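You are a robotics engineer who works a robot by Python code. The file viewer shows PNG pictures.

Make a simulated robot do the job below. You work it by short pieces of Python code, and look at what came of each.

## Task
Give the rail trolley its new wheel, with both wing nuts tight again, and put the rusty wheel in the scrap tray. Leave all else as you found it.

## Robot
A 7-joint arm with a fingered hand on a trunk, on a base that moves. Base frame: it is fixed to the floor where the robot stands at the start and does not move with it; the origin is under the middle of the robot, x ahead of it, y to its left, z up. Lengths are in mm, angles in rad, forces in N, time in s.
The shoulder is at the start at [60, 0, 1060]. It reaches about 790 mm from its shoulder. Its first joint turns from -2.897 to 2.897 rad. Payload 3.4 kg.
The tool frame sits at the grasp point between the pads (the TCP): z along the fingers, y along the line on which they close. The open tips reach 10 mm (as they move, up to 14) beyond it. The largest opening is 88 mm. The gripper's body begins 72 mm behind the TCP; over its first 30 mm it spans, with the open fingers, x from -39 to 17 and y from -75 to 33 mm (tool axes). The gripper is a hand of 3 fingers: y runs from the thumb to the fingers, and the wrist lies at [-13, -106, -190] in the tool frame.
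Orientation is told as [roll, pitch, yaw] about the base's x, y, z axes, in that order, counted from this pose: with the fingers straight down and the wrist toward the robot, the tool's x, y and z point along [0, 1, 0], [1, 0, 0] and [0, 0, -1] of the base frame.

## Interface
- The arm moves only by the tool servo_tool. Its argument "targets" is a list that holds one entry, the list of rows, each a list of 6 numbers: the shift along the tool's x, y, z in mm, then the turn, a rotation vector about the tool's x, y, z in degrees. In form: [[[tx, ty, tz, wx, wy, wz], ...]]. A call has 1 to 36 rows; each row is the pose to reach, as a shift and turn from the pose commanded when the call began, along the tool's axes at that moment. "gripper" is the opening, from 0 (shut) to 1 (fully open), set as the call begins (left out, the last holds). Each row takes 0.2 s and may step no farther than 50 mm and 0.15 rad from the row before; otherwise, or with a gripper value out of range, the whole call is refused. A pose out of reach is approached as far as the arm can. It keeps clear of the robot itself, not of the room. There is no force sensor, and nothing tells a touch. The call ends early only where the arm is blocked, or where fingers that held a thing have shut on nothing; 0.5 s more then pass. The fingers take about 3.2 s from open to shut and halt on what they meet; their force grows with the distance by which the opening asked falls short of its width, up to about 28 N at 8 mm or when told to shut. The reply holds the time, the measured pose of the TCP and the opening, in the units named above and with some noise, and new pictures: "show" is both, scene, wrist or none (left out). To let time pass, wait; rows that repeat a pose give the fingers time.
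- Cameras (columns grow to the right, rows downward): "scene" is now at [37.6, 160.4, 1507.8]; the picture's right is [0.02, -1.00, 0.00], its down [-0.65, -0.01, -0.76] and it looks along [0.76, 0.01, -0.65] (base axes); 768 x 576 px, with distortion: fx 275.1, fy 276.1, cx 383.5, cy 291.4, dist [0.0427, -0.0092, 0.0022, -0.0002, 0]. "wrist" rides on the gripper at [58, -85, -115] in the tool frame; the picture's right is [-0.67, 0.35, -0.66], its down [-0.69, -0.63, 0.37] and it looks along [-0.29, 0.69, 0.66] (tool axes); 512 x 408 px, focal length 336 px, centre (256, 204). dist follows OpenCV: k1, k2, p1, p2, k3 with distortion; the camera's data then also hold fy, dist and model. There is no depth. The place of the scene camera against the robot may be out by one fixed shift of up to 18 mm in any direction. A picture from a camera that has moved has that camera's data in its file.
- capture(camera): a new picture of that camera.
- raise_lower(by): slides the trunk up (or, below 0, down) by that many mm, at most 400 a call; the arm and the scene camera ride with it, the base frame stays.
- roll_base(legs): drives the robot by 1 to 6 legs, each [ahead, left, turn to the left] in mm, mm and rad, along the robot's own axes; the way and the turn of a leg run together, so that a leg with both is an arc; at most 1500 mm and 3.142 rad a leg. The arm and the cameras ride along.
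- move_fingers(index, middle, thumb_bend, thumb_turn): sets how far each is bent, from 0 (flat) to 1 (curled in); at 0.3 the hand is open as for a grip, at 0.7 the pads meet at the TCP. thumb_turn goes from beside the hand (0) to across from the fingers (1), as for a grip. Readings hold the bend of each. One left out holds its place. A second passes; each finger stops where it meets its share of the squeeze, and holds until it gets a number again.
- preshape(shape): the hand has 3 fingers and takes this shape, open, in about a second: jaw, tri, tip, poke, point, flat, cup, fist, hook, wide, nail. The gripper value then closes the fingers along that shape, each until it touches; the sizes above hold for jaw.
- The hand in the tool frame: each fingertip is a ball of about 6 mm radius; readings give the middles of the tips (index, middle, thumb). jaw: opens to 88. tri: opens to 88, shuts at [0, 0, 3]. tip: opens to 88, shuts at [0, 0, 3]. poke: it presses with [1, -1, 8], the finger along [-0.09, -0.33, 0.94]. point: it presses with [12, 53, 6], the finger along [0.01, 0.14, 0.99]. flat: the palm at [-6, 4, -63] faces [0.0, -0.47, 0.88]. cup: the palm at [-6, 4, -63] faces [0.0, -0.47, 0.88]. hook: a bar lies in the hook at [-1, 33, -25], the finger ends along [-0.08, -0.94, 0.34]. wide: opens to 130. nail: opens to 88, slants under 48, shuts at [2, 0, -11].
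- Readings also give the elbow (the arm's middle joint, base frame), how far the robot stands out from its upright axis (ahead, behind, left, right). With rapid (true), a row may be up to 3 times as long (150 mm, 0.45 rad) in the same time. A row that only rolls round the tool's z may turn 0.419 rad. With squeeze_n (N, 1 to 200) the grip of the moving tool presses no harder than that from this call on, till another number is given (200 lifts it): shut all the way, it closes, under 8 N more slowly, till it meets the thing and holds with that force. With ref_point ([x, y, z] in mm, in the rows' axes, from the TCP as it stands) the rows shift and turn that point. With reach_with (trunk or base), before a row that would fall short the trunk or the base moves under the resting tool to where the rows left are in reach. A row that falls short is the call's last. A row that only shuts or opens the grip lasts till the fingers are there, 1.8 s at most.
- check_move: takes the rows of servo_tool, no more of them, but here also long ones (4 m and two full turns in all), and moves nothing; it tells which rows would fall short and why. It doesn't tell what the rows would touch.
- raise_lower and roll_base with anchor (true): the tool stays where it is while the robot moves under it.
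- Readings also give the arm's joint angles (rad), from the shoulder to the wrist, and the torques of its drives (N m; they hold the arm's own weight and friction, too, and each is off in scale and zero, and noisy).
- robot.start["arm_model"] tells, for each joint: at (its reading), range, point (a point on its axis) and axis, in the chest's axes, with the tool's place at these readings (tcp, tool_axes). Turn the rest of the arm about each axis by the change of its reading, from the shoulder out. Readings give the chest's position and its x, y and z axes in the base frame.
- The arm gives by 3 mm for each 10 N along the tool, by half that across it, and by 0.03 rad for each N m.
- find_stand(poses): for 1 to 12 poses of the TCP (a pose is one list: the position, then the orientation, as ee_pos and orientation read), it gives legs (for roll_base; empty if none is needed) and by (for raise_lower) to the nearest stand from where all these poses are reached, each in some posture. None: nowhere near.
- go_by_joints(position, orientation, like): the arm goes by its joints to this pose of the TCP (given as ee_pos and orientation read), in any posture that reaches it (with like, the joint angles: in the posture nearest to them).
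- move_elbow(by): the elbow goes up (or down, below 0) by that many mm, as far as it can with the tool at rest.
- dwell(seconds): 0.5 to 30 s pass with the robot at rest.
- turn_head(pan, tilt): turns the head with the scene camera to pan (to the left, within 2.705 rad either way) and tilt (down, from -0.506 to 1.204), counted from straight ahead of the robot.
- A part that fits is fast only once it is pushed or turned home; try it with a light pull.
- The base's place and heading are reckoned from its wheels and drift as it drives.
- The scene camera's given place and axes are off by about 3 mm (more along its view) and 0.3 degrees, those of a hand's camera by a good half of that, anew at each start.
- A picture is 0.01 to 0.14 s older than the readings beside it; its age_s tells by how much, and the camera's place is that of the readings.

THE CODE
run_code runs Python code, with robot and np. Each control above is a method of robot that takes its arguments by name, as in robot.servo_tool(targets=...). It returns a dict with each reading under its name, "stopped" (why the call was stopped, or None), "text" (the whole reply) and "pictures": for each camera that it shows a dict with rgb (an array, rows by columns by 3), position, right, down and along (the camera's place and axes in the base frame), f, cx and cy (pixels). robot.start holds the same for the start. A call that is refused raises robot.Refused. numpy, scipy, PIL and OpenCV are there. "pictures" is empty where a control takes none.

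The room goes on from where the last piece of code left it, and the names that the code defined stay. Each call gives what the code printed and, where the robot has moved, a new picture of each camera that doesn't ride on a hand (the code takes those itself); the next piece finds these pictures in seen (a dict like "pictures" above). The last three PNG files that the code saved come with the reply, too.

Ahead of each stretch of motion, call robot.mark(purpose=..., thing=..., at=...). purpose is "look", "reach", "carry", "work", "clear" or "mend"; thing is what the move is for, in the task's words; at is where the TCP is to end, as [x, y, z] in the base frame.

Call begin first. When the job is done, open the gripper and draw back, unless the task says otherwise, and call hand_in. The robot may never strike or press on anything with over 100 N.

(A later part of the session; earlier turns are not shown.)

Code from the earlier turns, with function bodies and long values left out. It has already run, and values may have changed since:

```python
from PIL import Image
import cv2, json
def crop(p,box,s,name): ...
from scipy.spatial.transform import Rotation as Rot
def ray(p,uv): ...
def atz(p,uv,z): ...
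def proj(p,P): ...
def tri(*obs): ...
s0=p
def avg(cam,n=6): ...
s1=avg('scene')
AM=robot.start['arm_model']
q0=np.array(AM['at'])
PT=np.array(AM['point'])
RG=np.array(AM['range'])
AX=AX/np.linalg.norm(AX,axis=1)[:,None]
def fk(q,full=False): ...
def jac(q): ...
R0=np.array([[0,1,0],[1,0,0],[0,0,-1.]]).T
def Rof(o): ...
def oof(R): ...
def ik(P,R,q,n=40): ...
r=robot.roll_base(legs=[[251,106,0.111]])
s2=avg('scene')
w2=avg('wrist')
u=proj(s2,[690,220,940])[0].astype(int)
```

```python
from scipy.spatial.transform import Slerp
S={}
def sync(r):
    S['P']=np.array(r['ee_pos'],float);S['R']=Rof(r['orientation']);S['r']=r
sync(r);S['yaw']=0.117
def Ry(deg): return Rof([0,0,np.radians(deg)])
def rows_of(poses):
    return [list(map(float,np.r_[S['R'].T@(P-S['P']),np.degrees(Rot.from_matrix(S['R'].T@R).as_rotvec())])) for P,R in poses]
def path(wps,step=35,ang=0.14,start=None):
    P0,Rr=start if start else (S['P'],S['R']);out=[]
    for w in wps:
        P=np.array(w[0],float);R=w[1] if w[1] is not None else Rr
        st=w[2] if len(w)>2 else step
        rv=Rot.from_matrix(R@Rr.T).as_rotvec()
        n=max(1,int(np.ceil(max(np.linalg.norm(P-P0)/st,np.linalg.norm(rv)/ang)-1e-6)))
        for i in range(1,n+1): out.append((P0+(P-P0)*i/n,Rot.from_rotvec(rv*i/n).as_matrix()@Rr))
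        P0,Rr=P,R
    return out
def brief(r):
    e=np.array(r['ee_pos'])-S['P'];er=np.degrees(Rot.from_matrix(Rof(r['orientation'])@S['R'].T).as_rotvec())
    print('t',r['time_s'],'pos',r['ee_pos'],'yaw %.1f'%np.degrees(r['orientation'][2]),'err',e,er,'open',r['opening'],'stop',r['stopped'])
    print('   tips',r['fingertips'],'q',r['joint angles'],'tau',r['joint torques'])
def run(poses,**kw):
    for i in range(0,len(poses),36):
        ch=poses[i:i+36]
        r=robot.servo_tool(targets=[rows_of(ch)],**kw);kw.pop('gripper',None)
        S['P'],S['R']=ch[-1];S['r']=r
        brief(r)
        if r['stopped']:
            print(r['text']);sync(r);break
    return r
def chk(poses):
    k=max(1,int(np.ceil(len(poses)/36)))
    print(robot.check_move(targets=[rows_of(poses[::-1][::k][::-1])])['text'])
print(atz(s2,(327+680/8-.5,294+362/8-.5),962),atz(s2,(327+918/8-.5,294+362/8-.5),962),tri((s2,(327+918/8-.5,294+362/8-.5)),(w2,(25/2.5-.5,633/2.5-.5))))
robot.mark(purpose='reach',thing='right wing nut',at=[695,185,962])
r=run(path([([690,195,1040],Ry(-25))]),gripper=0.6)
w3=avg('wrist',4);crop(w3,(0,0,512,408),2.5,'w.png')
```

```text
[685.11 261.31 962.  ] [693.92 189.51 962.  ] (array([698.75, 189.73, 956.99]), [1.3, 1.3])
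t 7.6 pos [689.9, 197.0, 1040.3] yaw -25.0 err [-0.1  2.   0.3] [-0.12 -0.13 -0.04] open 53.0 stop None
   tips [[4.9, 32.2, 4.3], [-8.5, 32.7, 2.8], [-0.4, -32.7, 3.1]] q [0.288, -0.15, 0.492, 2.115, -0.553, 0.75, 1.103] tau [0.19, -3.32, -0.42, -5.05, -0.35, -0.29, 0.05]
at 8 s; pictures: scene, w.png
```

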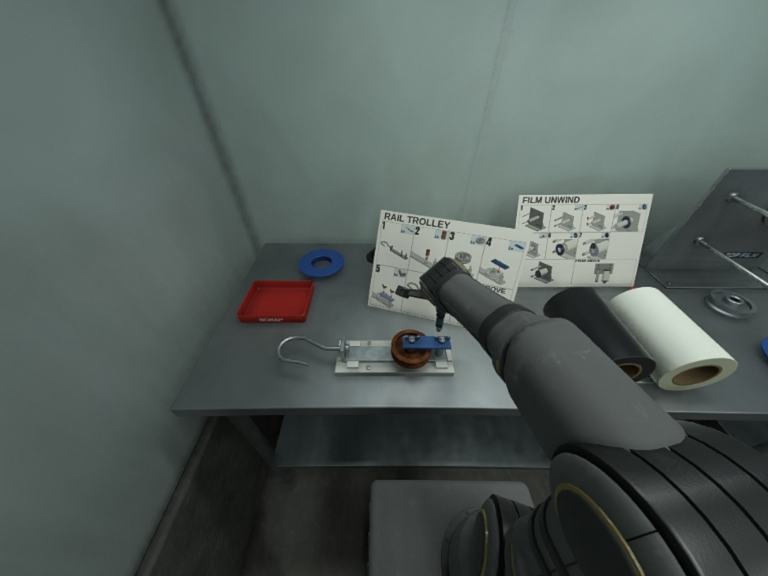

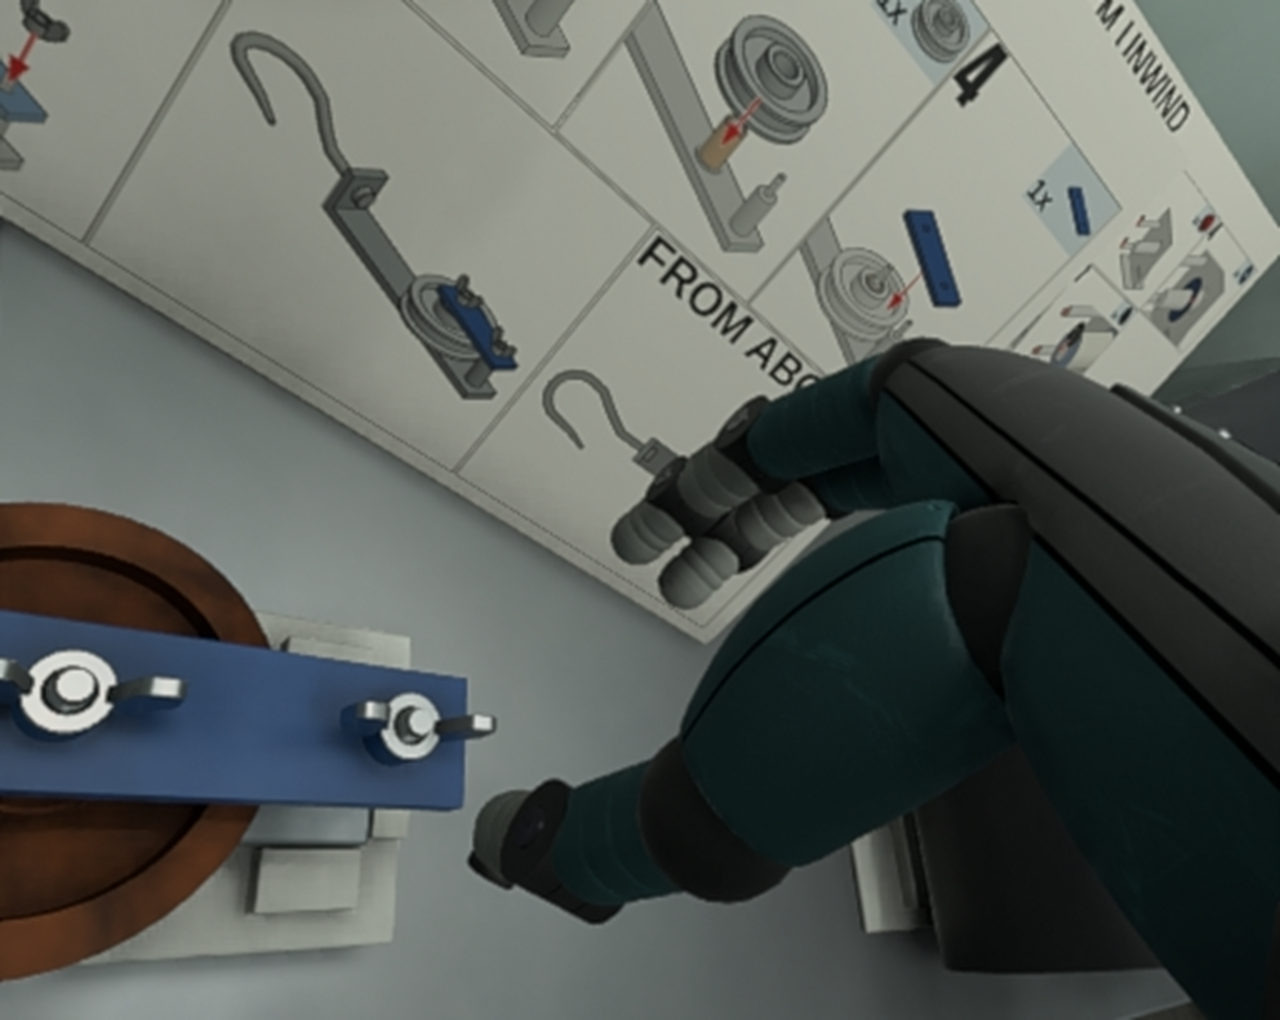

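```python
c=robot.capture(camera='wrist');print([k for k in c],c['text'])
S['P']=S['P']+[0,2,0.2]
r=run(path([([698,190,1008],Ry(-85))]))
w4=avg('wrist',4);crop(w4,(0,0,512,408),2.5,'w.png')
crop(w3,(0,230,210,340),7,'a.png')
```

```text
['stopped', 'text', 'taken', 'pictures'] taken
t 9.9 pos [698.2, 188.5, 1008.6] yaw -84.8 err [ 0.2 -1.5  0.6] [-0.28 -0.14  0.2 ] open 53.1 stop None
   tips [[4.9, 32.2, 4.3], [-8.5, 32.7, 2.8], [-0.4, -32.7, 3.1]] q [0.155, 0.332, 0.55, 1.721, -0.757, 1.492, 2.199] tau [0.45, -7.7, 0.82, -4.29, -0.33, 0.13, 0.06]
at 10 s; pictures: scene, w.png, a.png
```

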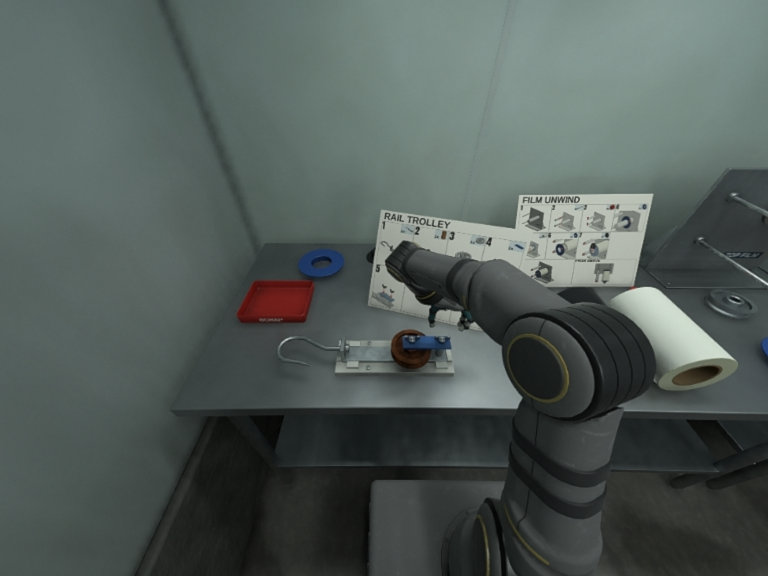

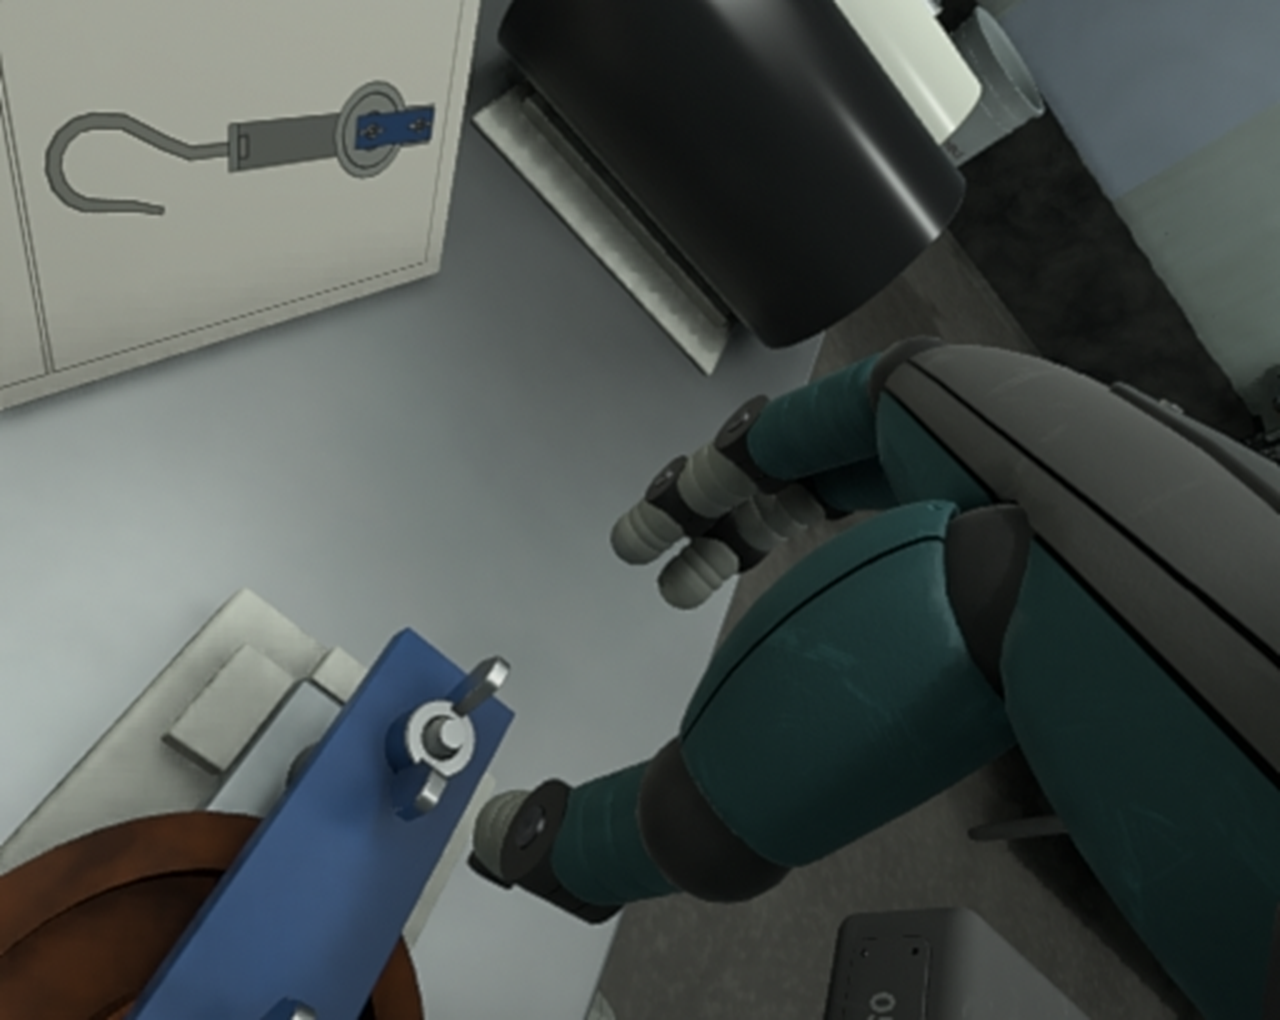

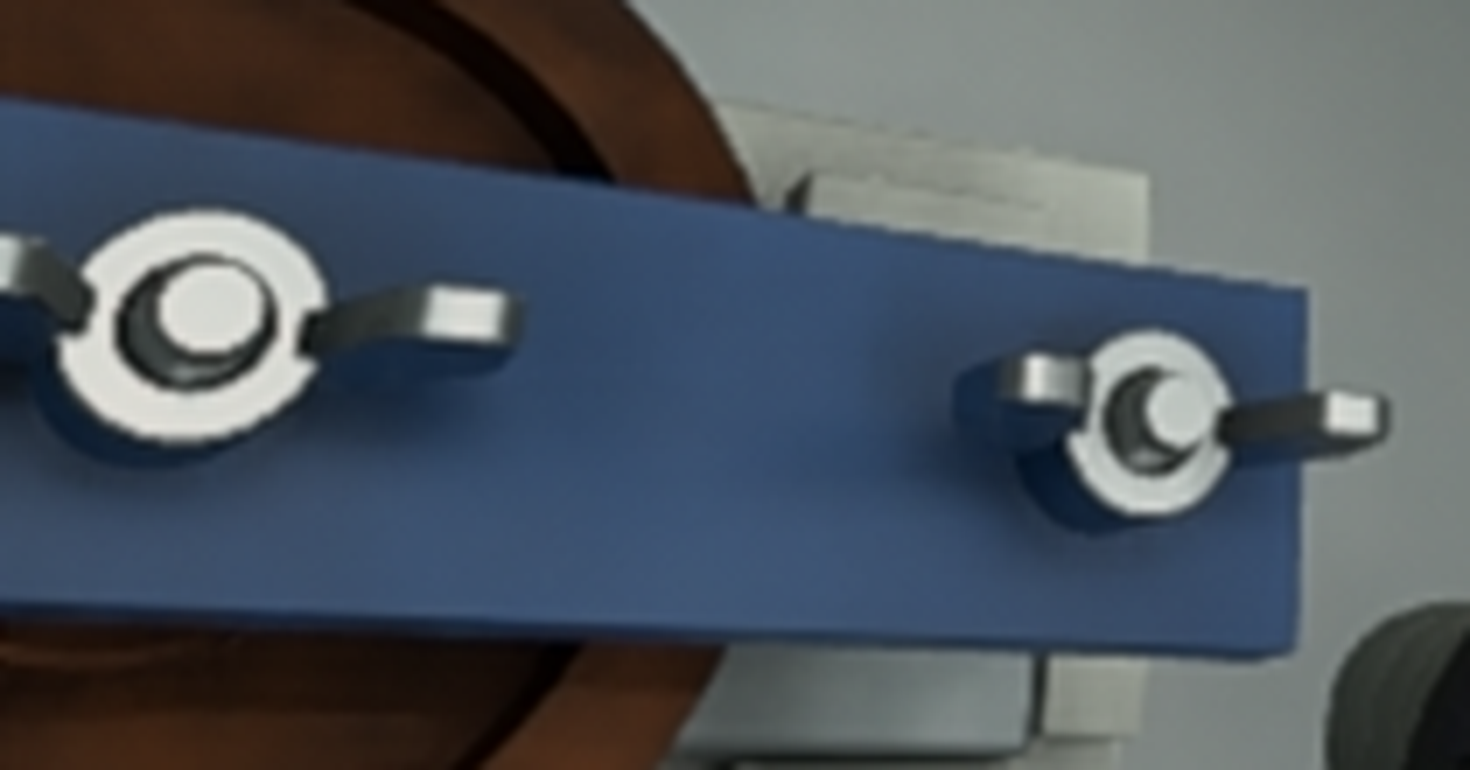

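```python
S['P']=S['P']+[0,-1.0,0.2]
crop(w4,(130,240,220,340),11,'a.png')
def U(x,y,box=(0,0),s=2.5): return (box[0]+x/s-.5,box[1]+y/s-.5)
A=lambda x,y:U(x,y,(0,230),7)
for n,a,b in [('stud',A(1180,410),U(450,733)),('hub',A(1150,424),U(440,738)),('plate far',A(1308,290),U(408,627)),('plate near',A(1298,648),U(516,714)),('wingR',A(1350,413),U(497,673)),('wingL',A(1035,378),U(431,792)),('jig',A(1148,175),U(245,587)),('card',U(707,643),U(439,271)),('film',U(868,932),U(710,376))]:
    print(n,*tri((w3,a),(w4,b)))
print(tri((w3,A(1180,410)),(w4,U(450,733)),(w2,U(27,633))))
# camera in tool
for w,P,R in [(w4,np.array(r['ee_pos']),Rof(r['orientation']))]:
    print(R.T@(w['position']-P),R.T@w['right'],R.T@w['down'],R.T@w['along'])
    print((proj(w,[P+R@np.array(t) for t in r['fingertips']])+.5)*2.5)
```

```text
stud [699.37 190.06 958.09] [0.4, 0.4]
hub [699.05 190.16 953.12] [0.6, 0.6]
plate far [719.34 170.65 943.45] [0.6, 0.6]
plate near [684.06 166.33 943.55] [0.6, 0.6]
wingR [700.93 175.75 964.55] [0.8, 0.8]
wingL [697.19 206.16 964.65] [1.1, 1.1]
jig [751.89 162.69 882.56] [0.9, 0.9]
card [798.99   0.53 873.14] [0.4, 0.4]
film [ 675.83 -118.65  868.65] [0.0, 0.0]
(array([699.39, 190.27, 958.44]), [0.4, 0.4, 0.1])
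[  58.89  -83.45 -115.2 ] [-0.67  0.35 -0.66] [-0.68 -0.63  0.37] [-0.29  0.69  0.66]
[[630.25 547.99]
 [678.41 586.5 ]
 [510.07 845.42]]
at 10 s; pictures: a.png
```

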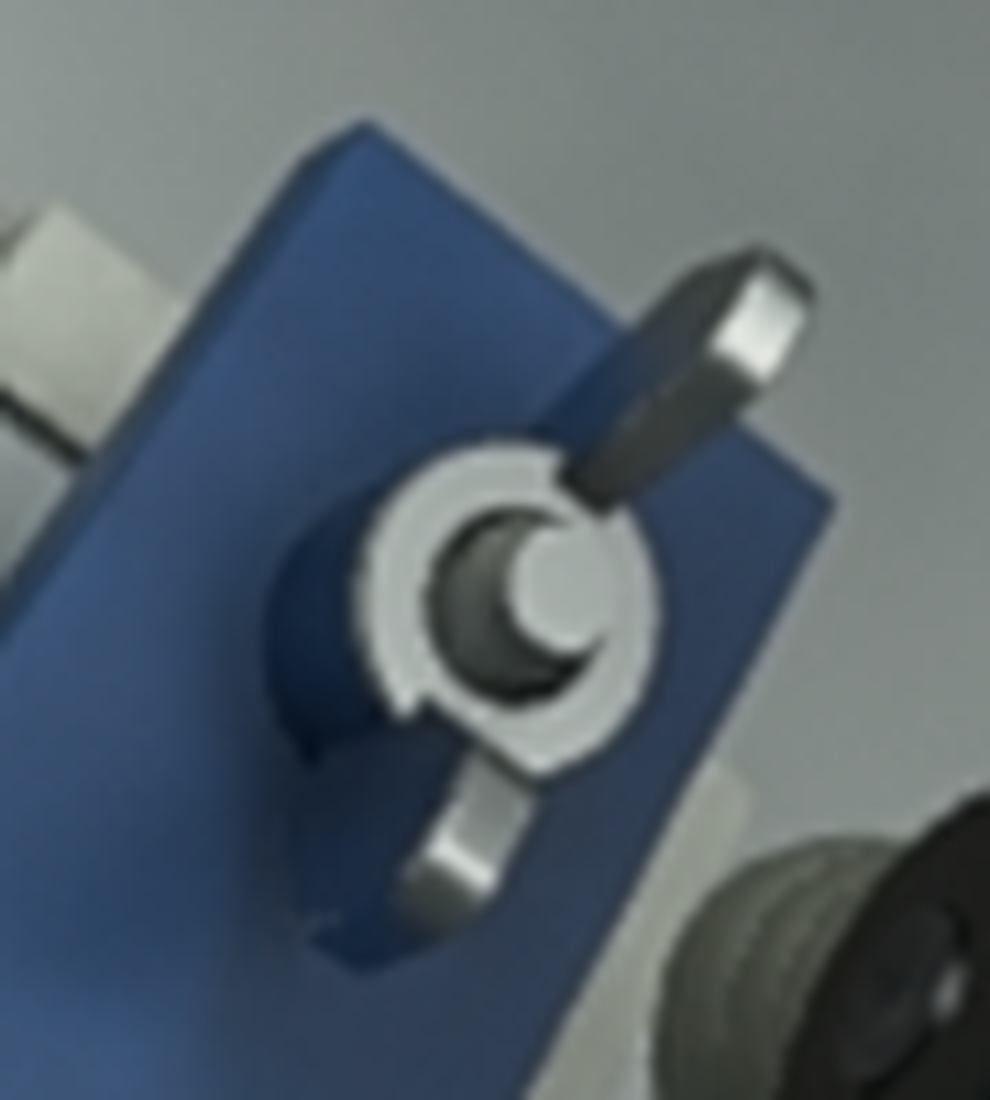

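```python
B=lambda x,y:U(x,y,(130,240),11)
for uv in [B(355,590),B(660,610),B(500,438),B(540,778),B(425,600),B(510,507),B(510,705)]:
    X=atz(w4,uv,953.1);print(X,np.linalg.norm(X[:2]-atz(w4,B(508,607),953.1)[:2]))
print('wing tips',atz(w4,B(790,265),961),atz(w4,B(430,920),961),atz(w4,B(340,955),954))
print('stud1',atz(w3,A(212,306),958.2),atz(w3,A(1180,410),958.2),atz(w3,A(195,324),953.1),atz(w3,A(1150,424),953.1))
G=np.array([-1.,0,0])
def at_nut(C,z,yaw,g=None):
    R=Ry(yaw);return (np.array([C[0],C[1],z])-R@(G if g is None else g),R)
N2=np.array([699.3,190.1])
chk([at_nut(N2,z,y) for z,y in zip(np.linspace(1000,954,12),np.linspace(-92,-173,12))]+[at_nut(N2,954,y) for y in np.arange(-158,188,15)])
```

```text
[705.69 194.31 953.1 ] 8.369962310054616
[692.26 183.65 953.1 ] 8.788308217463328
[704.71 183.12 953.1 ] 8.521836677289864
[692.26 194.65 953.1 ] 8.499012096256655
[702.57 192.17 953.1 ] 4.590978441698071
[702.04 185.45 953.1 ] 5.021451140689226
[695.77 193.01 953.1 ] 4.8073908124912155
wing tips [700.2  168.68 961.  ] [695.22 206.97 961.  ] [695.5  208.02 954.  ]
stud1 [690.18 265.96 958.2 ] [699.25 190.55 958.2 ] [690.03 266.02 953.1 ] [698.93 190.82 953.1 ]
would fall short: row 30, 31, 32, 33, 34, 35 (row 30: joint 6, 7 at its end (1 is at the shoulder); short by 2.0 mm and 1.222 rad; another posture of the arm reaches the last pose; with reach_with the robot looks for a place from which the rows are in reach)
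fingertips at the last pose, as now bent (base frame): [[668.0, 180.0, 950.0], [666.0, 194.0, 951.0], [732.0, 193.0, 951.0]]
at 10 s; pictures: scene
```

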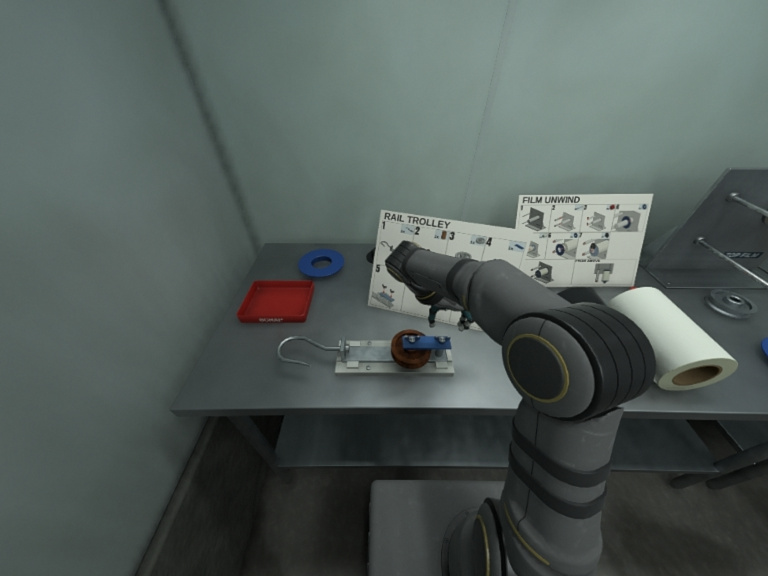

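```python
def seq(ys,z=954,st=22):
    out=[]
    for a,b in zip(ys[:-1],ys[1:]):
        n=int(np.ceil(abs(b-a)/st));out+=list(np.linspace(a,b,n+1)[1:])
    return out
for ys in ([-85,-173,7,-173,7],[-85,-173,67,-113,67],[-85,7,97,-83,97,-60],[-85,7,187,7,-173],[-85,-173,97,-83,80],[-85,-130,187]):
    s=seq(ys);print(ys,np.round(s))
    chk([at_nut(N2,954,y) for y in s])
q=np.array(r['joint angles'])
ch=np.array(r['chest position']);CA=np.array(r['chest axes']).T
print(CA@fk(q)[0]+ch,r['ee_pos'],ch)
```

```text
[-85, -173, 7, -173, 7] [-107. -129. -151. -173. -153. -133. -113.  -93.  -73.  -53.  -33.  -13.    7.  -13.  -33.  -53.  -73.  -93. -113. -133. -153. -173. -153. -133. -113.  -93.
  -73.  -53.  -33.  -13.    7.]
every row is in reach
fingertips at the last pose, as now bent (base frame): [[730.0, 200.0, 950.0], [732.0, 186.0, 951.0], [666.0, 187.0, 951.0]]
[-85, -173, 67, -113, 67] [-107. -129. -151. -173. -151. -129. -108.  -86.  -64.  -42.  -20.    2.   23.   45.   67.   47.   27.    7.  -13.  -33.  -53.  -73.  -93. -113.  -93.  -73.
  -53.  -33.  -13.    7.   27.   47.   67.]
every row is in reach
fingertips at the last pose, as now bent (base frame): [[706.0, 222.0, 950.0], [719.0, 216.0, 951.0], [685.0, 160.0, 951.0]]
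[-85, 7, 97, -83, 97, -60] [-67. -48. -30. -11.   7.  25.  43.  61.  79.  97.  77.  57.  37.  17.  -3. -23. -43. -63. -83. -63. -43. -23.  -3.  17.  37.  57.  77.  97.  77.  58.  38.
  18.  -1. -21. -40. -60.]
would fall short: row 10, 11, 28, 29 (row 10: joint 6, 7 at its end (1 is at the shoulder); short by 2.0 mm and 1.222 rad; another posture of the arm reaches the last pose; with reach_with the robot looks for a place from which the rows are in reach)
fingertips at the last pose, as now bent (base frame): [[720.0, 165.0, 950.0], [708.0, 158.0, 951.0], [683.0, 219.0, 951.0]]
[-85, 7, 187, 7, -173] [ -67.  -48.  -30.  -11.    7.   27.   47.   67.   87.  107.  127.  147.  167.  187.  167.  147.  127.  107.   87.   67.   47.   27.    7.  -13.  -33.  -53.
  -73.  -93. -113. -133. -153. -173.]
would fall short: row 10, 11, 12, 13, 16, 17, 18, 19 (row 10: joint 6, 7 at its end (1 is at the shoulder); short by 3.0 mm and 1.047 rad; another posture of the arm reaches the last pose; with reach_with the robot looks for a place from which the rows are in reach)
fingertips at the last pose, as now bent (base frame): [[668.0, 180.0, 950.0], [666.0, 194.0, 951.0], [732.0, 193.0, 951.0]]
[-85, -173, 97, -83, 80] [-107. -129. -151. -173. -152. -131. -111.  -90.  -69.  -48.  -28.   -7.   14.   35.   55.   76.   97.   77.   57.   37.   17.   -3.  -23.  -43.  -63.  -83.
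  -63.  -42.  -22.   -2.   19.   39.   60.   80.]
would fall short: row 17, 18 (row 17: joint 6, 7 at its end (1 is at the shoulder); short by 2.0 mm and 1.239 rad; another posture of the arm reaches the last pose; with reach_with the robot looks for a place from which the rows are in reach)
fingertips at the last pose, as now bent (base frame): [[698.0, 222.0, 950.0], [712.0, 220.0, 951.0], [692.0, 157.0, 951.0]]
[-85, -130, 187] [-100. -115. -130. -109.  -88.  -67.  -45.  -24.   -3.   18.   39.   60.   81.  102.  124.  145.  166.  187.]
would fall short: row 14, 15, 16, 17 (row 14: joint 6, 7 at its end (1 is at the shoulder); short by 2.0 mm and 1.134 rad; another posture of the arm reaches the last pose; with reach_with the robot looks for a place from which the rows are in reach)
fingertips at the last pose, as now bent (base frame): [[668.0, 180.0, 950.0], [666.0, 194.0, 951.0], [732.0, 193.0, 951.0]]
[ 699.76  187.34 1009.12] [698.2, 188.5, 1008.6] [ 250.9  118.3 1060.4]
at 10 s; pictures: scene
```

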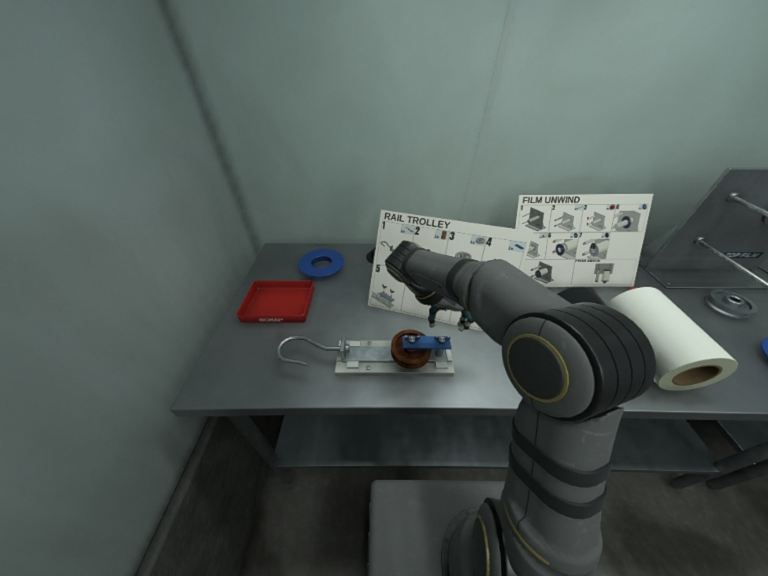

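```python
N1=np.array([690.3,265.5])
for dz in (0,-40,-70,-100):
  for N in (N2,N1):
    P=CA.T@(np.r_[N,956]-ch-[0,0,dz])
    qq,e=ik(P,CA.T@Ry(15),np.array([-.1,0,0,2.3,0,.4,0]));out=[]
    for sg in (1,-1):
        q=qq.copy()
        for a in range(0,220,5):
            q2,e=ik(P,CA.T@Ry(15+sg*a),q)
            if e>1e-3: break
            q=q2
            if a==90: q90=q
        out.append((15+sg*a,q,q90))
    print(dz,qq);print('    ',*out[0]);print('    ',*out[1])
  P=CA.T@(np.array([620,120,880])-ch-[0,0,dz]);print('  table',ik(P,CA.T@Ry(7),np.array([-.1,0,0,2.3,0,.4,0])))
```

```text
0 [-0.07 -0.01 -0.09  2.29  0.43  0.25 -0.56]
     185 [-0.01  0.73  0.04  1.23  0.08  1.82 -2.98] [ 0.11  0.46 -0.1   1.66  0.67  1.34 -2.19]
     -160 [-0.13  0.71 -0.    1.27 -0.12  1.8   2.96] [-0.2   0.31  0.14  1.88 -0.73  1.21  2.12]
0 [-0.16  0.02  0.07  2.26 -0.23  0.23  0.29]
     205 [-0.09  0.8   0.3   1.15 -0.14  1.87 -3.  ] [ 0.14  0.43  0.14  1.7   0.63  1.19 -2.01]
     -155 [-0.35  0.77 -0.09  1.17 -0.02  1.85  3.  ] [-0.43  0.41  0.08  1.73 -0.65  1.32  2.21]
  table (array([-1.05, -0.23, -1.31,  2.57,  0.27, -0.09, -0.61]), np.float64(0.20913310877987368))
-40 [-0.06 -0.1  -0.09  2.23  0.26  0.38 -0.38]
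     185 [-0.07  0.69 -0.06  1.16  0.13  1.93 -3.  ] [ 0.01  0.41 -0.23  1.61  0.69  1.45 -2.15]
     -155 [ 0.    0.66  0.23  1.23 -0.26  1.9   2.96] [ 0.03  0.26  0.4   1.83 -0.76  1.33  2.08]
-40 [-0.15 -0.07  0.07  2.2  -0.13  0.37  0.19]
     200 [-0.19  0.75  0.1   1.08  0.02  1.96 -3.  ] [-0.09  0.37 -0.13  1.65  0.71  1.33 -2.  ]
     -150 [-0.24  0.72  0.13  1.12 -0.17  1.94  3.  ] [-0.27  0.36  0.28  1.68 -0.69  1.44  2.18]
  table (array([-0.31, -0.26, -0.56,  2.57,  0.31,  0.1 , -0.58]), np.float64(0.15850987201794334))
-70 [-0.05 -0.14 -0.07  2.17  0.2   0.48 -0.32]
     180 [-0.08  0.67 -0.1   1.1   0.19  2.01 -2.93] [-0.02  0.38 -0.27  1.56  0.69  1.52 -2.1 ]
     -155 [ 0.04  0.64  0.3   1.17 -0.29  1.99  2.97] [ 0.09  0.23  0.47  1.78 -0.74  1.4   2.02]
-70 [-0.16 -0.11  0.06  2.15 -0.09  0.47  0.15]
     180 [-0.2   0.71 -0.05  1.04  0.27  2.   -2.75] [-0.15  0.34 -0.21  1.6   0.71  1.41 -1.96]
     -140 [-0.23  0.67  0.2   1.11 -0.3   2.    2.87] [-0.22  0.33  0.34  1.63 -0.7   1.52  2.13]
  table (array([-0.1 , -0.34, -0.34,  2.57,  0.21,  0.23, -0.45]), np.float64(0.08471551351668416))
-100 [-0.03 -0.18 -0.06  2.11  0.17  0.58 -0.28]
     155 [-0.03  0.6  -0.17  1.12  0.43  1.99 -2.57] [-0.03  0.36 -0.28  1.49  0.69  1.6  -2.05]
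     -135 [ 0.03  0.55  0.38  1.22 -0.48  1.99  2.68] [ 0.12  0.2   0.5   1.71 -0.73  1.47  1.96]
-100 [-0.17 -0.15  0.05  2.08 -0.08  0.57  0.13]
     165 [-0.19  0.65 -0.12  1.04  0.42  2.   -2.53] [-0.18  0.32 -0.25  1.54  0.71  1.48 -1.91]
     -125 [-0.24  0.59  0.26  1.14 -0.44  2.    2.64] [-0.19  0.31  0.37  1.56 -0.69  1.59  2.08]
  table (array([-0.02, -0.41, -0.25,  2.56,  0.14,  0.36, -0.37]), np.float64(7.234306447393269e-08))
at 10 s; pictures: none, as the robot has not moved
```

```python
robot.mark(purpose='reach',thing='right wing nut',at=[699,191,954])
r=robot.raise_lower(by=-100,anchor=True);brief(r);sync(r)
chk([at_nut(N2,954,y) for y in seq([-85,7,97,-83,97,-60])])
r=run(path([at_nut(N2,974,7)],ang=0.145),gripper=0.45)
w5=avg('wrist',4);crop(w5,(0,0,512,408),2.5,'w.png');crop(w5,(170,220,290,320),9,'a.png')
```

```text
t 12.0 pos [697.8, 188.7, 1010.0] yaw -84.7 err [-0.2 -0.3  1.8] [-0.16 -0.13  0.26] open 53.1 stop None
   tips [[4.9, 32.2, 4.3], [-8.5, 32.7, 2.8], [-0.4, -32.7, 3.1]] q [0.185, 0.258, 0.597, 1.485, -0.731, 1.726, 2.007] tau [-0.32, -7.04, 0.85, -4.3, -0.41, 0.2, 0.06]
would fall short: row 10, 11, 28, 29 (row 10: joint 6 at its end (1 is at the shoulder); short by 0.0 mm and 2.077 rad; another posture of the arm reaches the last pose; with reach_with the robot looks for a place from which the rows are in reach)
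fingertips at the last pose, as now bent (base frame): [[720.0, 165.0, 948.0], [708.0, 158.0, 950.0], [683.0, 219.0, 950.0]]
t 15.1 pos [699.0, 191.6, 972.5] yaw 6.6 err [-0.18  0.51 -1.5 ] [ 0.3  -0.08 -0.41] open 39.8 stop None
   tips [[5.2, 25.5, 4.2], [-10.1, 25.2, 3.5], [0.1, -26.7, 2.1]] q [0.136, -0.202, 0.138, 2.072, 0.044, 0.623, -0.014] tau [-0.29, -4.36, -0.28, -4.73, 0.07, -0.48, 0.02]
at 15 s; pictures: scene, w.png, a.png
```

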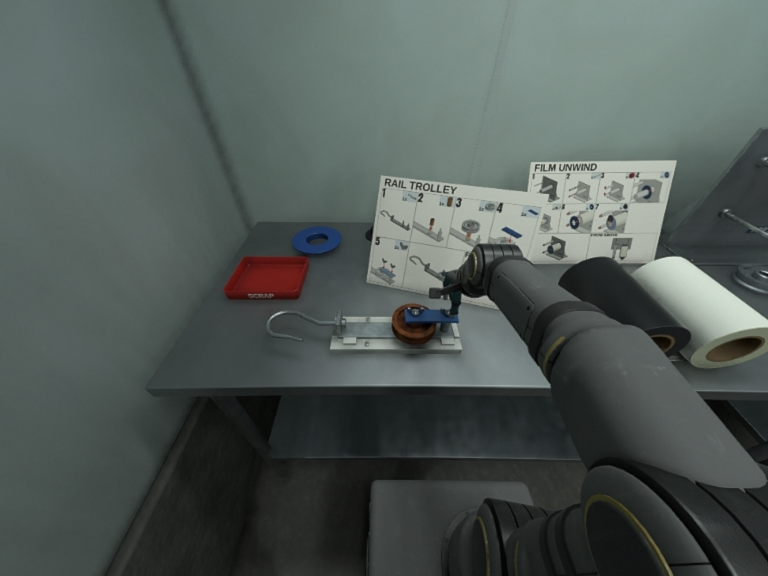

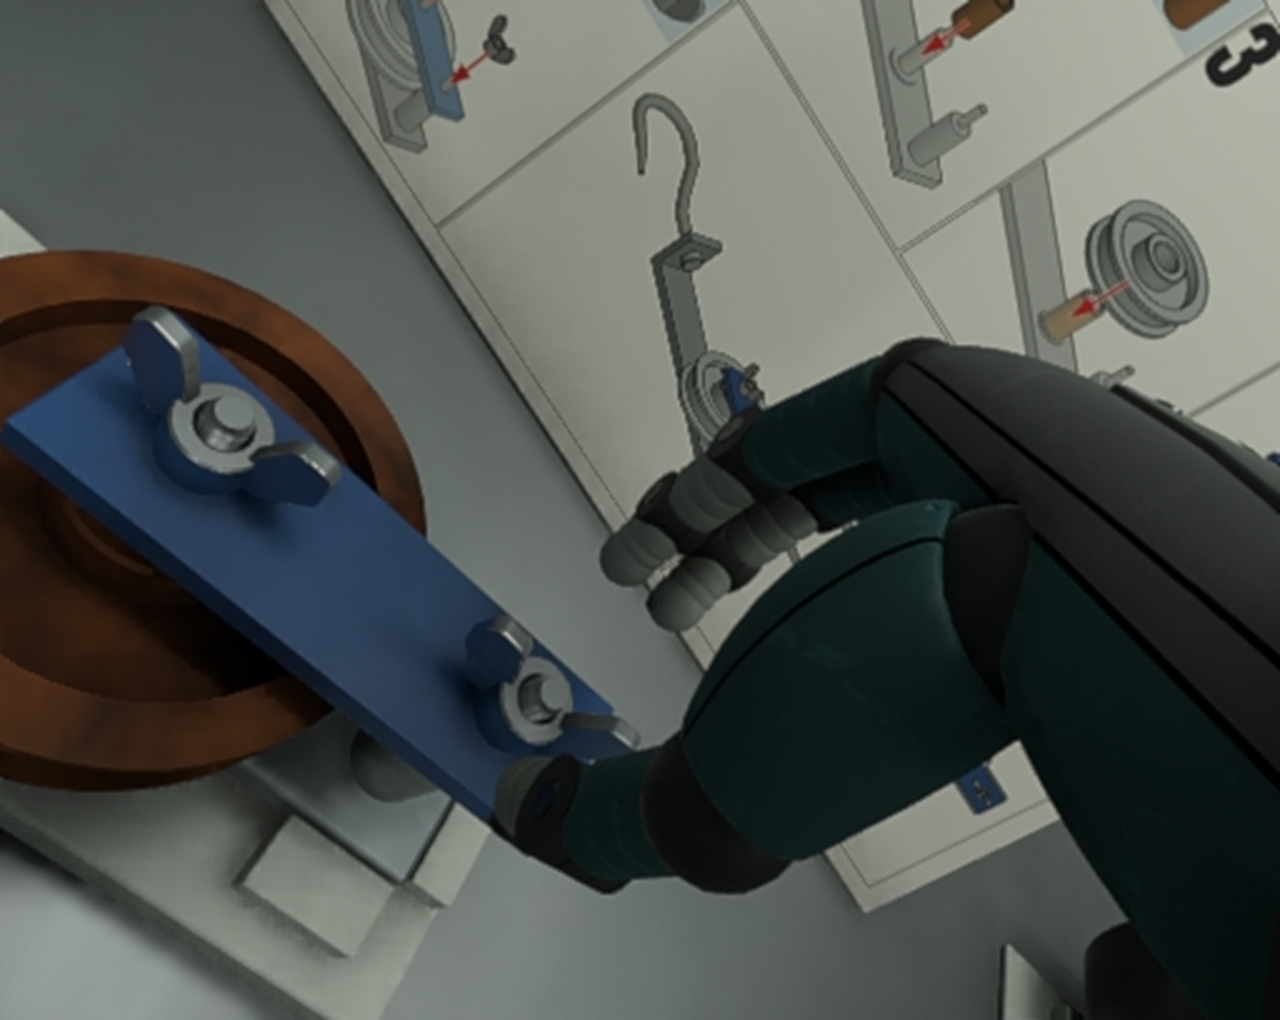

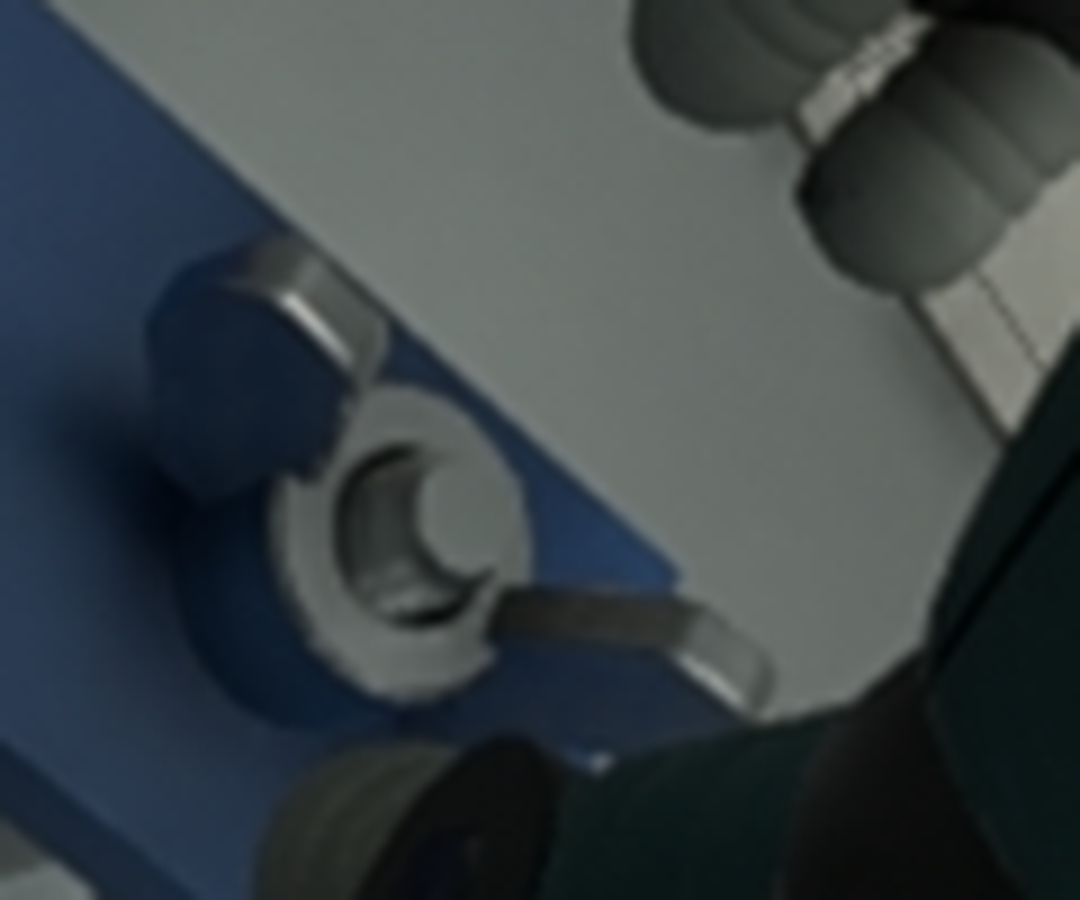

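```python
import re
C5=lambda x,y:U(x,y,(170,220),9)
print('stud2',*tri((w3,A(1180,410)),(w4,B(567,588)),(w5,C5(466,515))))
print('hub2',*tri((w3,A(1150,424)),(w4,B(508,607)),(w5,C5(403,540))))
print('stud1',*tri((w3,A(212,306)),(w5,U(234,414))))
print('hub1',*tri((w3,A(195,324)),(w5,U(221,427))))
print(atz(w5,C5(466,515),958.2),atz(w5,U(234,414),958.2))
def cmdpose(n=12):
    rg=np.random.default_rng(1);tips=np.array(S['r']['fingertips']);X=[];Y=[]
    for i in range(n):
        d=rg.uniform(-60,60,3)
        t=robot.check_move(targets=[[list(map(float,d))+[0,0,0]]])['text']
        Y+=json.loads(t[t.index('[['):t.index(']]')+2]);X+=list(tips+d)
    X=np.array(X);Y=np.array(Y)
    R=Rot.align_vectors(Y-Y.mean(0),X-X.mean(0))[0].as_matrix()
    return Y.mean(0)-R@X.mean(0),R
Pc,Rc=cmdpose();print(Pc,np.degrees(oof(Rc)),S['P'],np.degrees(oof(S['R'])))
chk([at_nut(N2,954,y) for y in np.arange(7,130,5)])
chk([at_nut(N2,954,y) for y in np.arange(7,-170,-5)])
chk([at_nut(N1,954,y) for y in np.arange(7,130,5)])
chk([at_nut(N1,954,y) for y in np.arange(7,-170,-5)])
```

```text
stud2 [698.99 189.57 958.8 ] [1.2, 0.2, 1.1]
hub2 [699.03 189.42 952.79] [1.1, 0.2, 1.0]
stud1 [691.92 264.79 954.31] [1.0, 1.0]
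hub1 [691.67 265.   949.04] [0.8, 0.8]
[699.63 188.23 958.2 ] [690.29 263.32 958.2 ]
[699.22 191.55 972.95] [0.17 0.18 7.01] [699.18 191.09 974.  ] [0. 0. 7.]
every row is in reach
fingertips at the last pose, as now bent (base frame): [[679.0, 207.0, 949.0], [690.0, 216.0, 950.0], [714.0, 168.0, 951.0]]
would fall short: row 32, 33, 34, 35, 36 (row 32: joint 6 at its end (1 is at the shoulder); short by 1.0 mm and 0.052 rad; the last pose is in reach with the trunk moved by 50.0 mm; with reach_with the robot looks for a place from which the rows are in reach)
fingertips at the last pose, as now bent (base frame): [[675.0, 179.0, 949.0], [672.0, 193.0, 950.0], [726.0, 195.0, 950.0]]
every row is in reach
fingertips at the last pose, as now bent (base frame): [[670.0, 283.0, 949.0], [681.0, 291.0, 950.0], [706.0, 243.0, 951.0]]
would fall short: row 29, 30, 31, 32, 33, 34, 35, 36 (row 29: joint 6 at its end (1 is at the shoulder); short by 1.0 mm and 0.07 rad; the last pose is in reach with the trunk moved by 50.0 mm; with reach_with the robot looks for a place from which the rows are in reach)
fingertips at the last pose, as now bent (base frame): [[666.0, 254.0, 949.0], [663.0, 268.0, 950.0], [717.0, 270.0, 951.0]]
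at 15 s; pictures: scene
```

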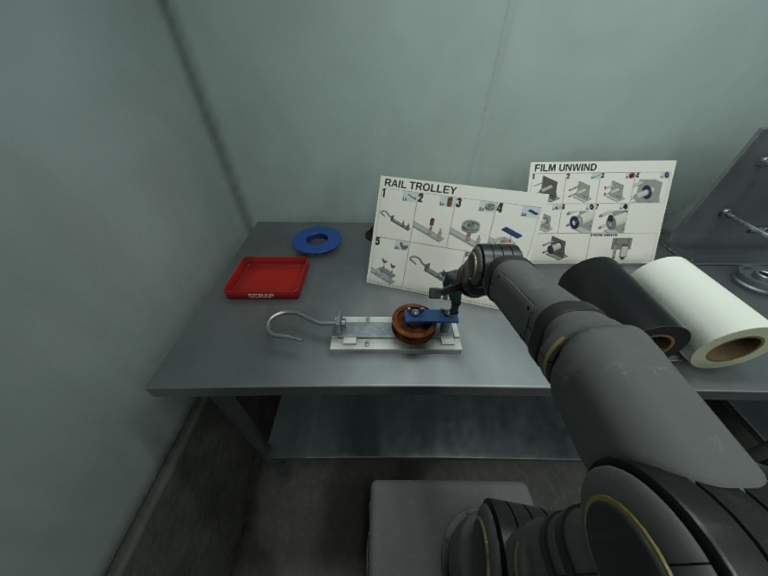

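```python
def rows_of(poses):
    out=[];prev=np.zeros(3)
    for P,R in poses:
        rv=Rot.from_matrix(S['R'].T@R).as_rotvec();a=np.linalg.norm(rv)
        if a>1e-6:
            rv=min([rv/a*(a+2*np.pi*k) for k in (-1,0,1)],key=lambda v:np.linalg.norm(v-prev))
        prev=rv;out.append(list(map(float,np.r_[S['R'].T@(P-S['P']),np.degrees(rv)])))
    return out
S['P'],S['R']=cmdpose(30);print(S['P'],np.degrees(oof(S['R'])))
N2=np.array([699.3,189.3]);N1=np.array([690.2,264.5])
def hold(n=1): return [(S['P'].copy(),S['R'].copy())]*n
r=run(path([at_nut(N2,954.5,7)],step=7))
r=run(hold(1),gripper=0.0)
w6=avg('wrist',4);crop(w6,(170,190,310,320),8,'a.png')
```

```text
[699.2  191.5  972.88] [0.17 0.16 6.96]
t 16.1 pos [700.1, 189.1, 955.0] yaw 6.6 err [ 0.92 -1.19  0.5 ] [-0.26 -0.2  -0.41] open 39.8 stop None
   tips [[5.2, 25.5, 4.2], [-10.1, 25.2, 3.5], [0.1, -26.7, 2.1]] q [0.138, -0.185, 0.143, 2.115, 0.028, 0.562, -0.005] tau [0.09, -3.69, -0.03, -4.57, -0.01, -0.5, 0.06]
t 18.4 pos [698.8, 189.6, 953.9] yaw 6.5 err [-0.38 -0.69 -0.6 ] [-0.26 -0.2  -0.53] open 5.6 stop None
   tips [[2.5, 9.9, 5.1], [-8.3, 4.0, 2.1], [0.1, -12.4, 2.2]] q [0.138, -0.185, 0.143, 2.117, 0.03, 0.562, -0.007] tau [-0.19, -4.5, 0.68, -5.13, 0.17, -0.62, 0.12]
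at 18 s; pictures: scene, a.png
```

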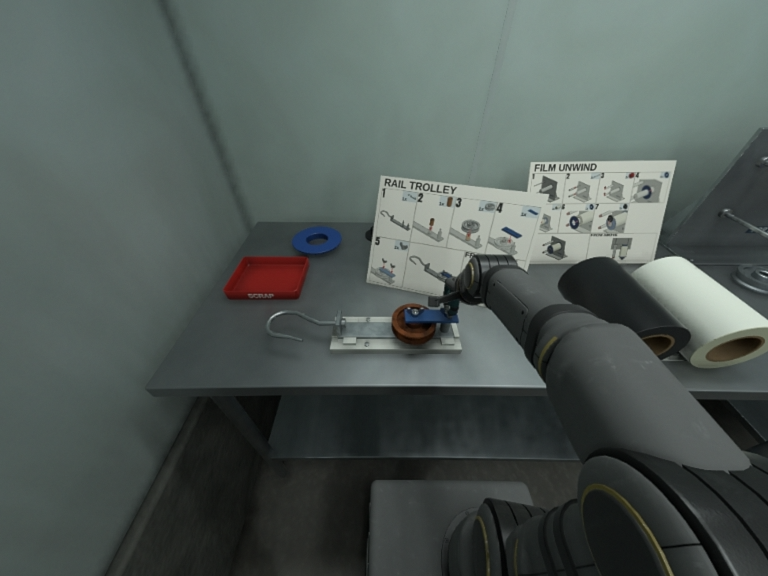

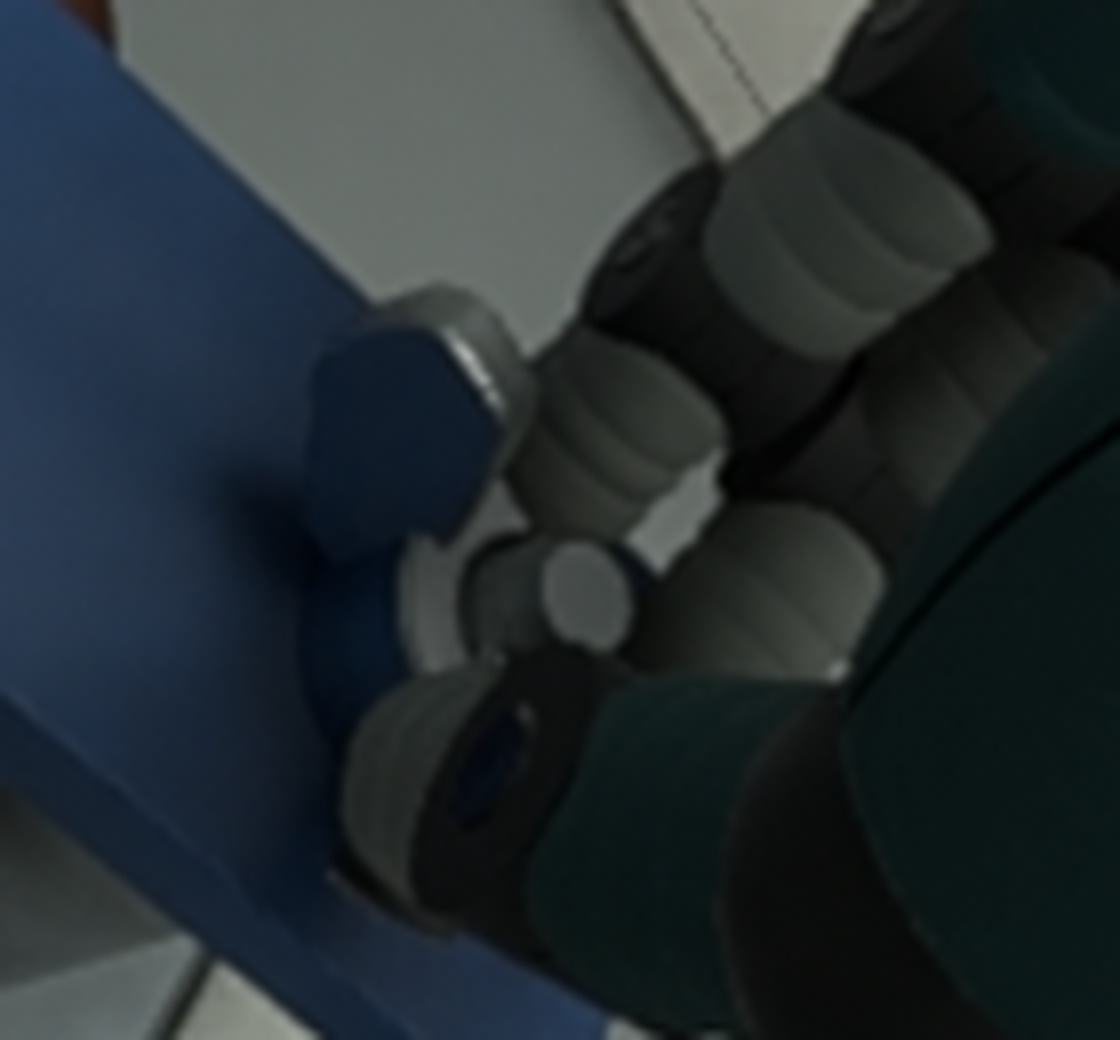

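```python
def intool(X,r=None):
    r=r or S['r'];return Rof(r['orientation']).T@(np.array(X)-r['ee_pos'])
def overlay(w,box,s,name,pts=(),tips=True,r=None,lines=()):
    r=r or S['r']
    im=Image.fromarray(w['rgb']).crop(box);im=np.array(im.resize((int(im.width*s),int(im.height*s)),Image.LANCZOS))
    im=(255*(im/255.)**0.7).astype(np.uint8)
    f=lambda P:(proj(w,P)+.5-box[:2])*s
    if tips:
        for t in r['fingertips']:
            X=r['ee_pos']+Rof(r['orientation'])@np.array(t);u=f(X)[0]
            cv2.circle(im,tuple(int(round(x)) for x in u),int(6*w['f']*s/((X-w['position'])@w['along'])),(0,255,0),1)
    for X in pts: cv2.drawMarker(im,tuple(int(round(x)) for x in f(X)[0]),(255,0,0),cv2.MARKER_CROSS,12,1)
    for L in lines: cv2.polylines(im,[np.round(f(L)).astype(np.int32)],False,(255,255,0),1)
    Image.fromarray(im).save(name)
def circ(C,z,rad): return np.array([[C[0]+rad*np.cos(a),C[1]+rad*np.sin(a),z] for a in np.linspace(0,2*np.pi,61)])
X=atz(w6,U(587,598,(170,190),8),958.2);print(X,intool(X),intool(w6['position']),r['bend'])
overlay(w6,(170,190,310,320),8,'a.png',lines=[circ(N2,953.1,8.5),circ(N2,943.5,8.5),circ(N2,958.2,3)])
crop(w6,(0,0,512,408),2.5,'w.png')
```

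```text
[699.67 189.74 958.2 ] [ 0.02  0.9  -4.3 ] [  56.52  -83.35 -116.33] [0.66, 0.71, 0.64, 1.0]
at 18 s; pictures: a.png, w.png
```

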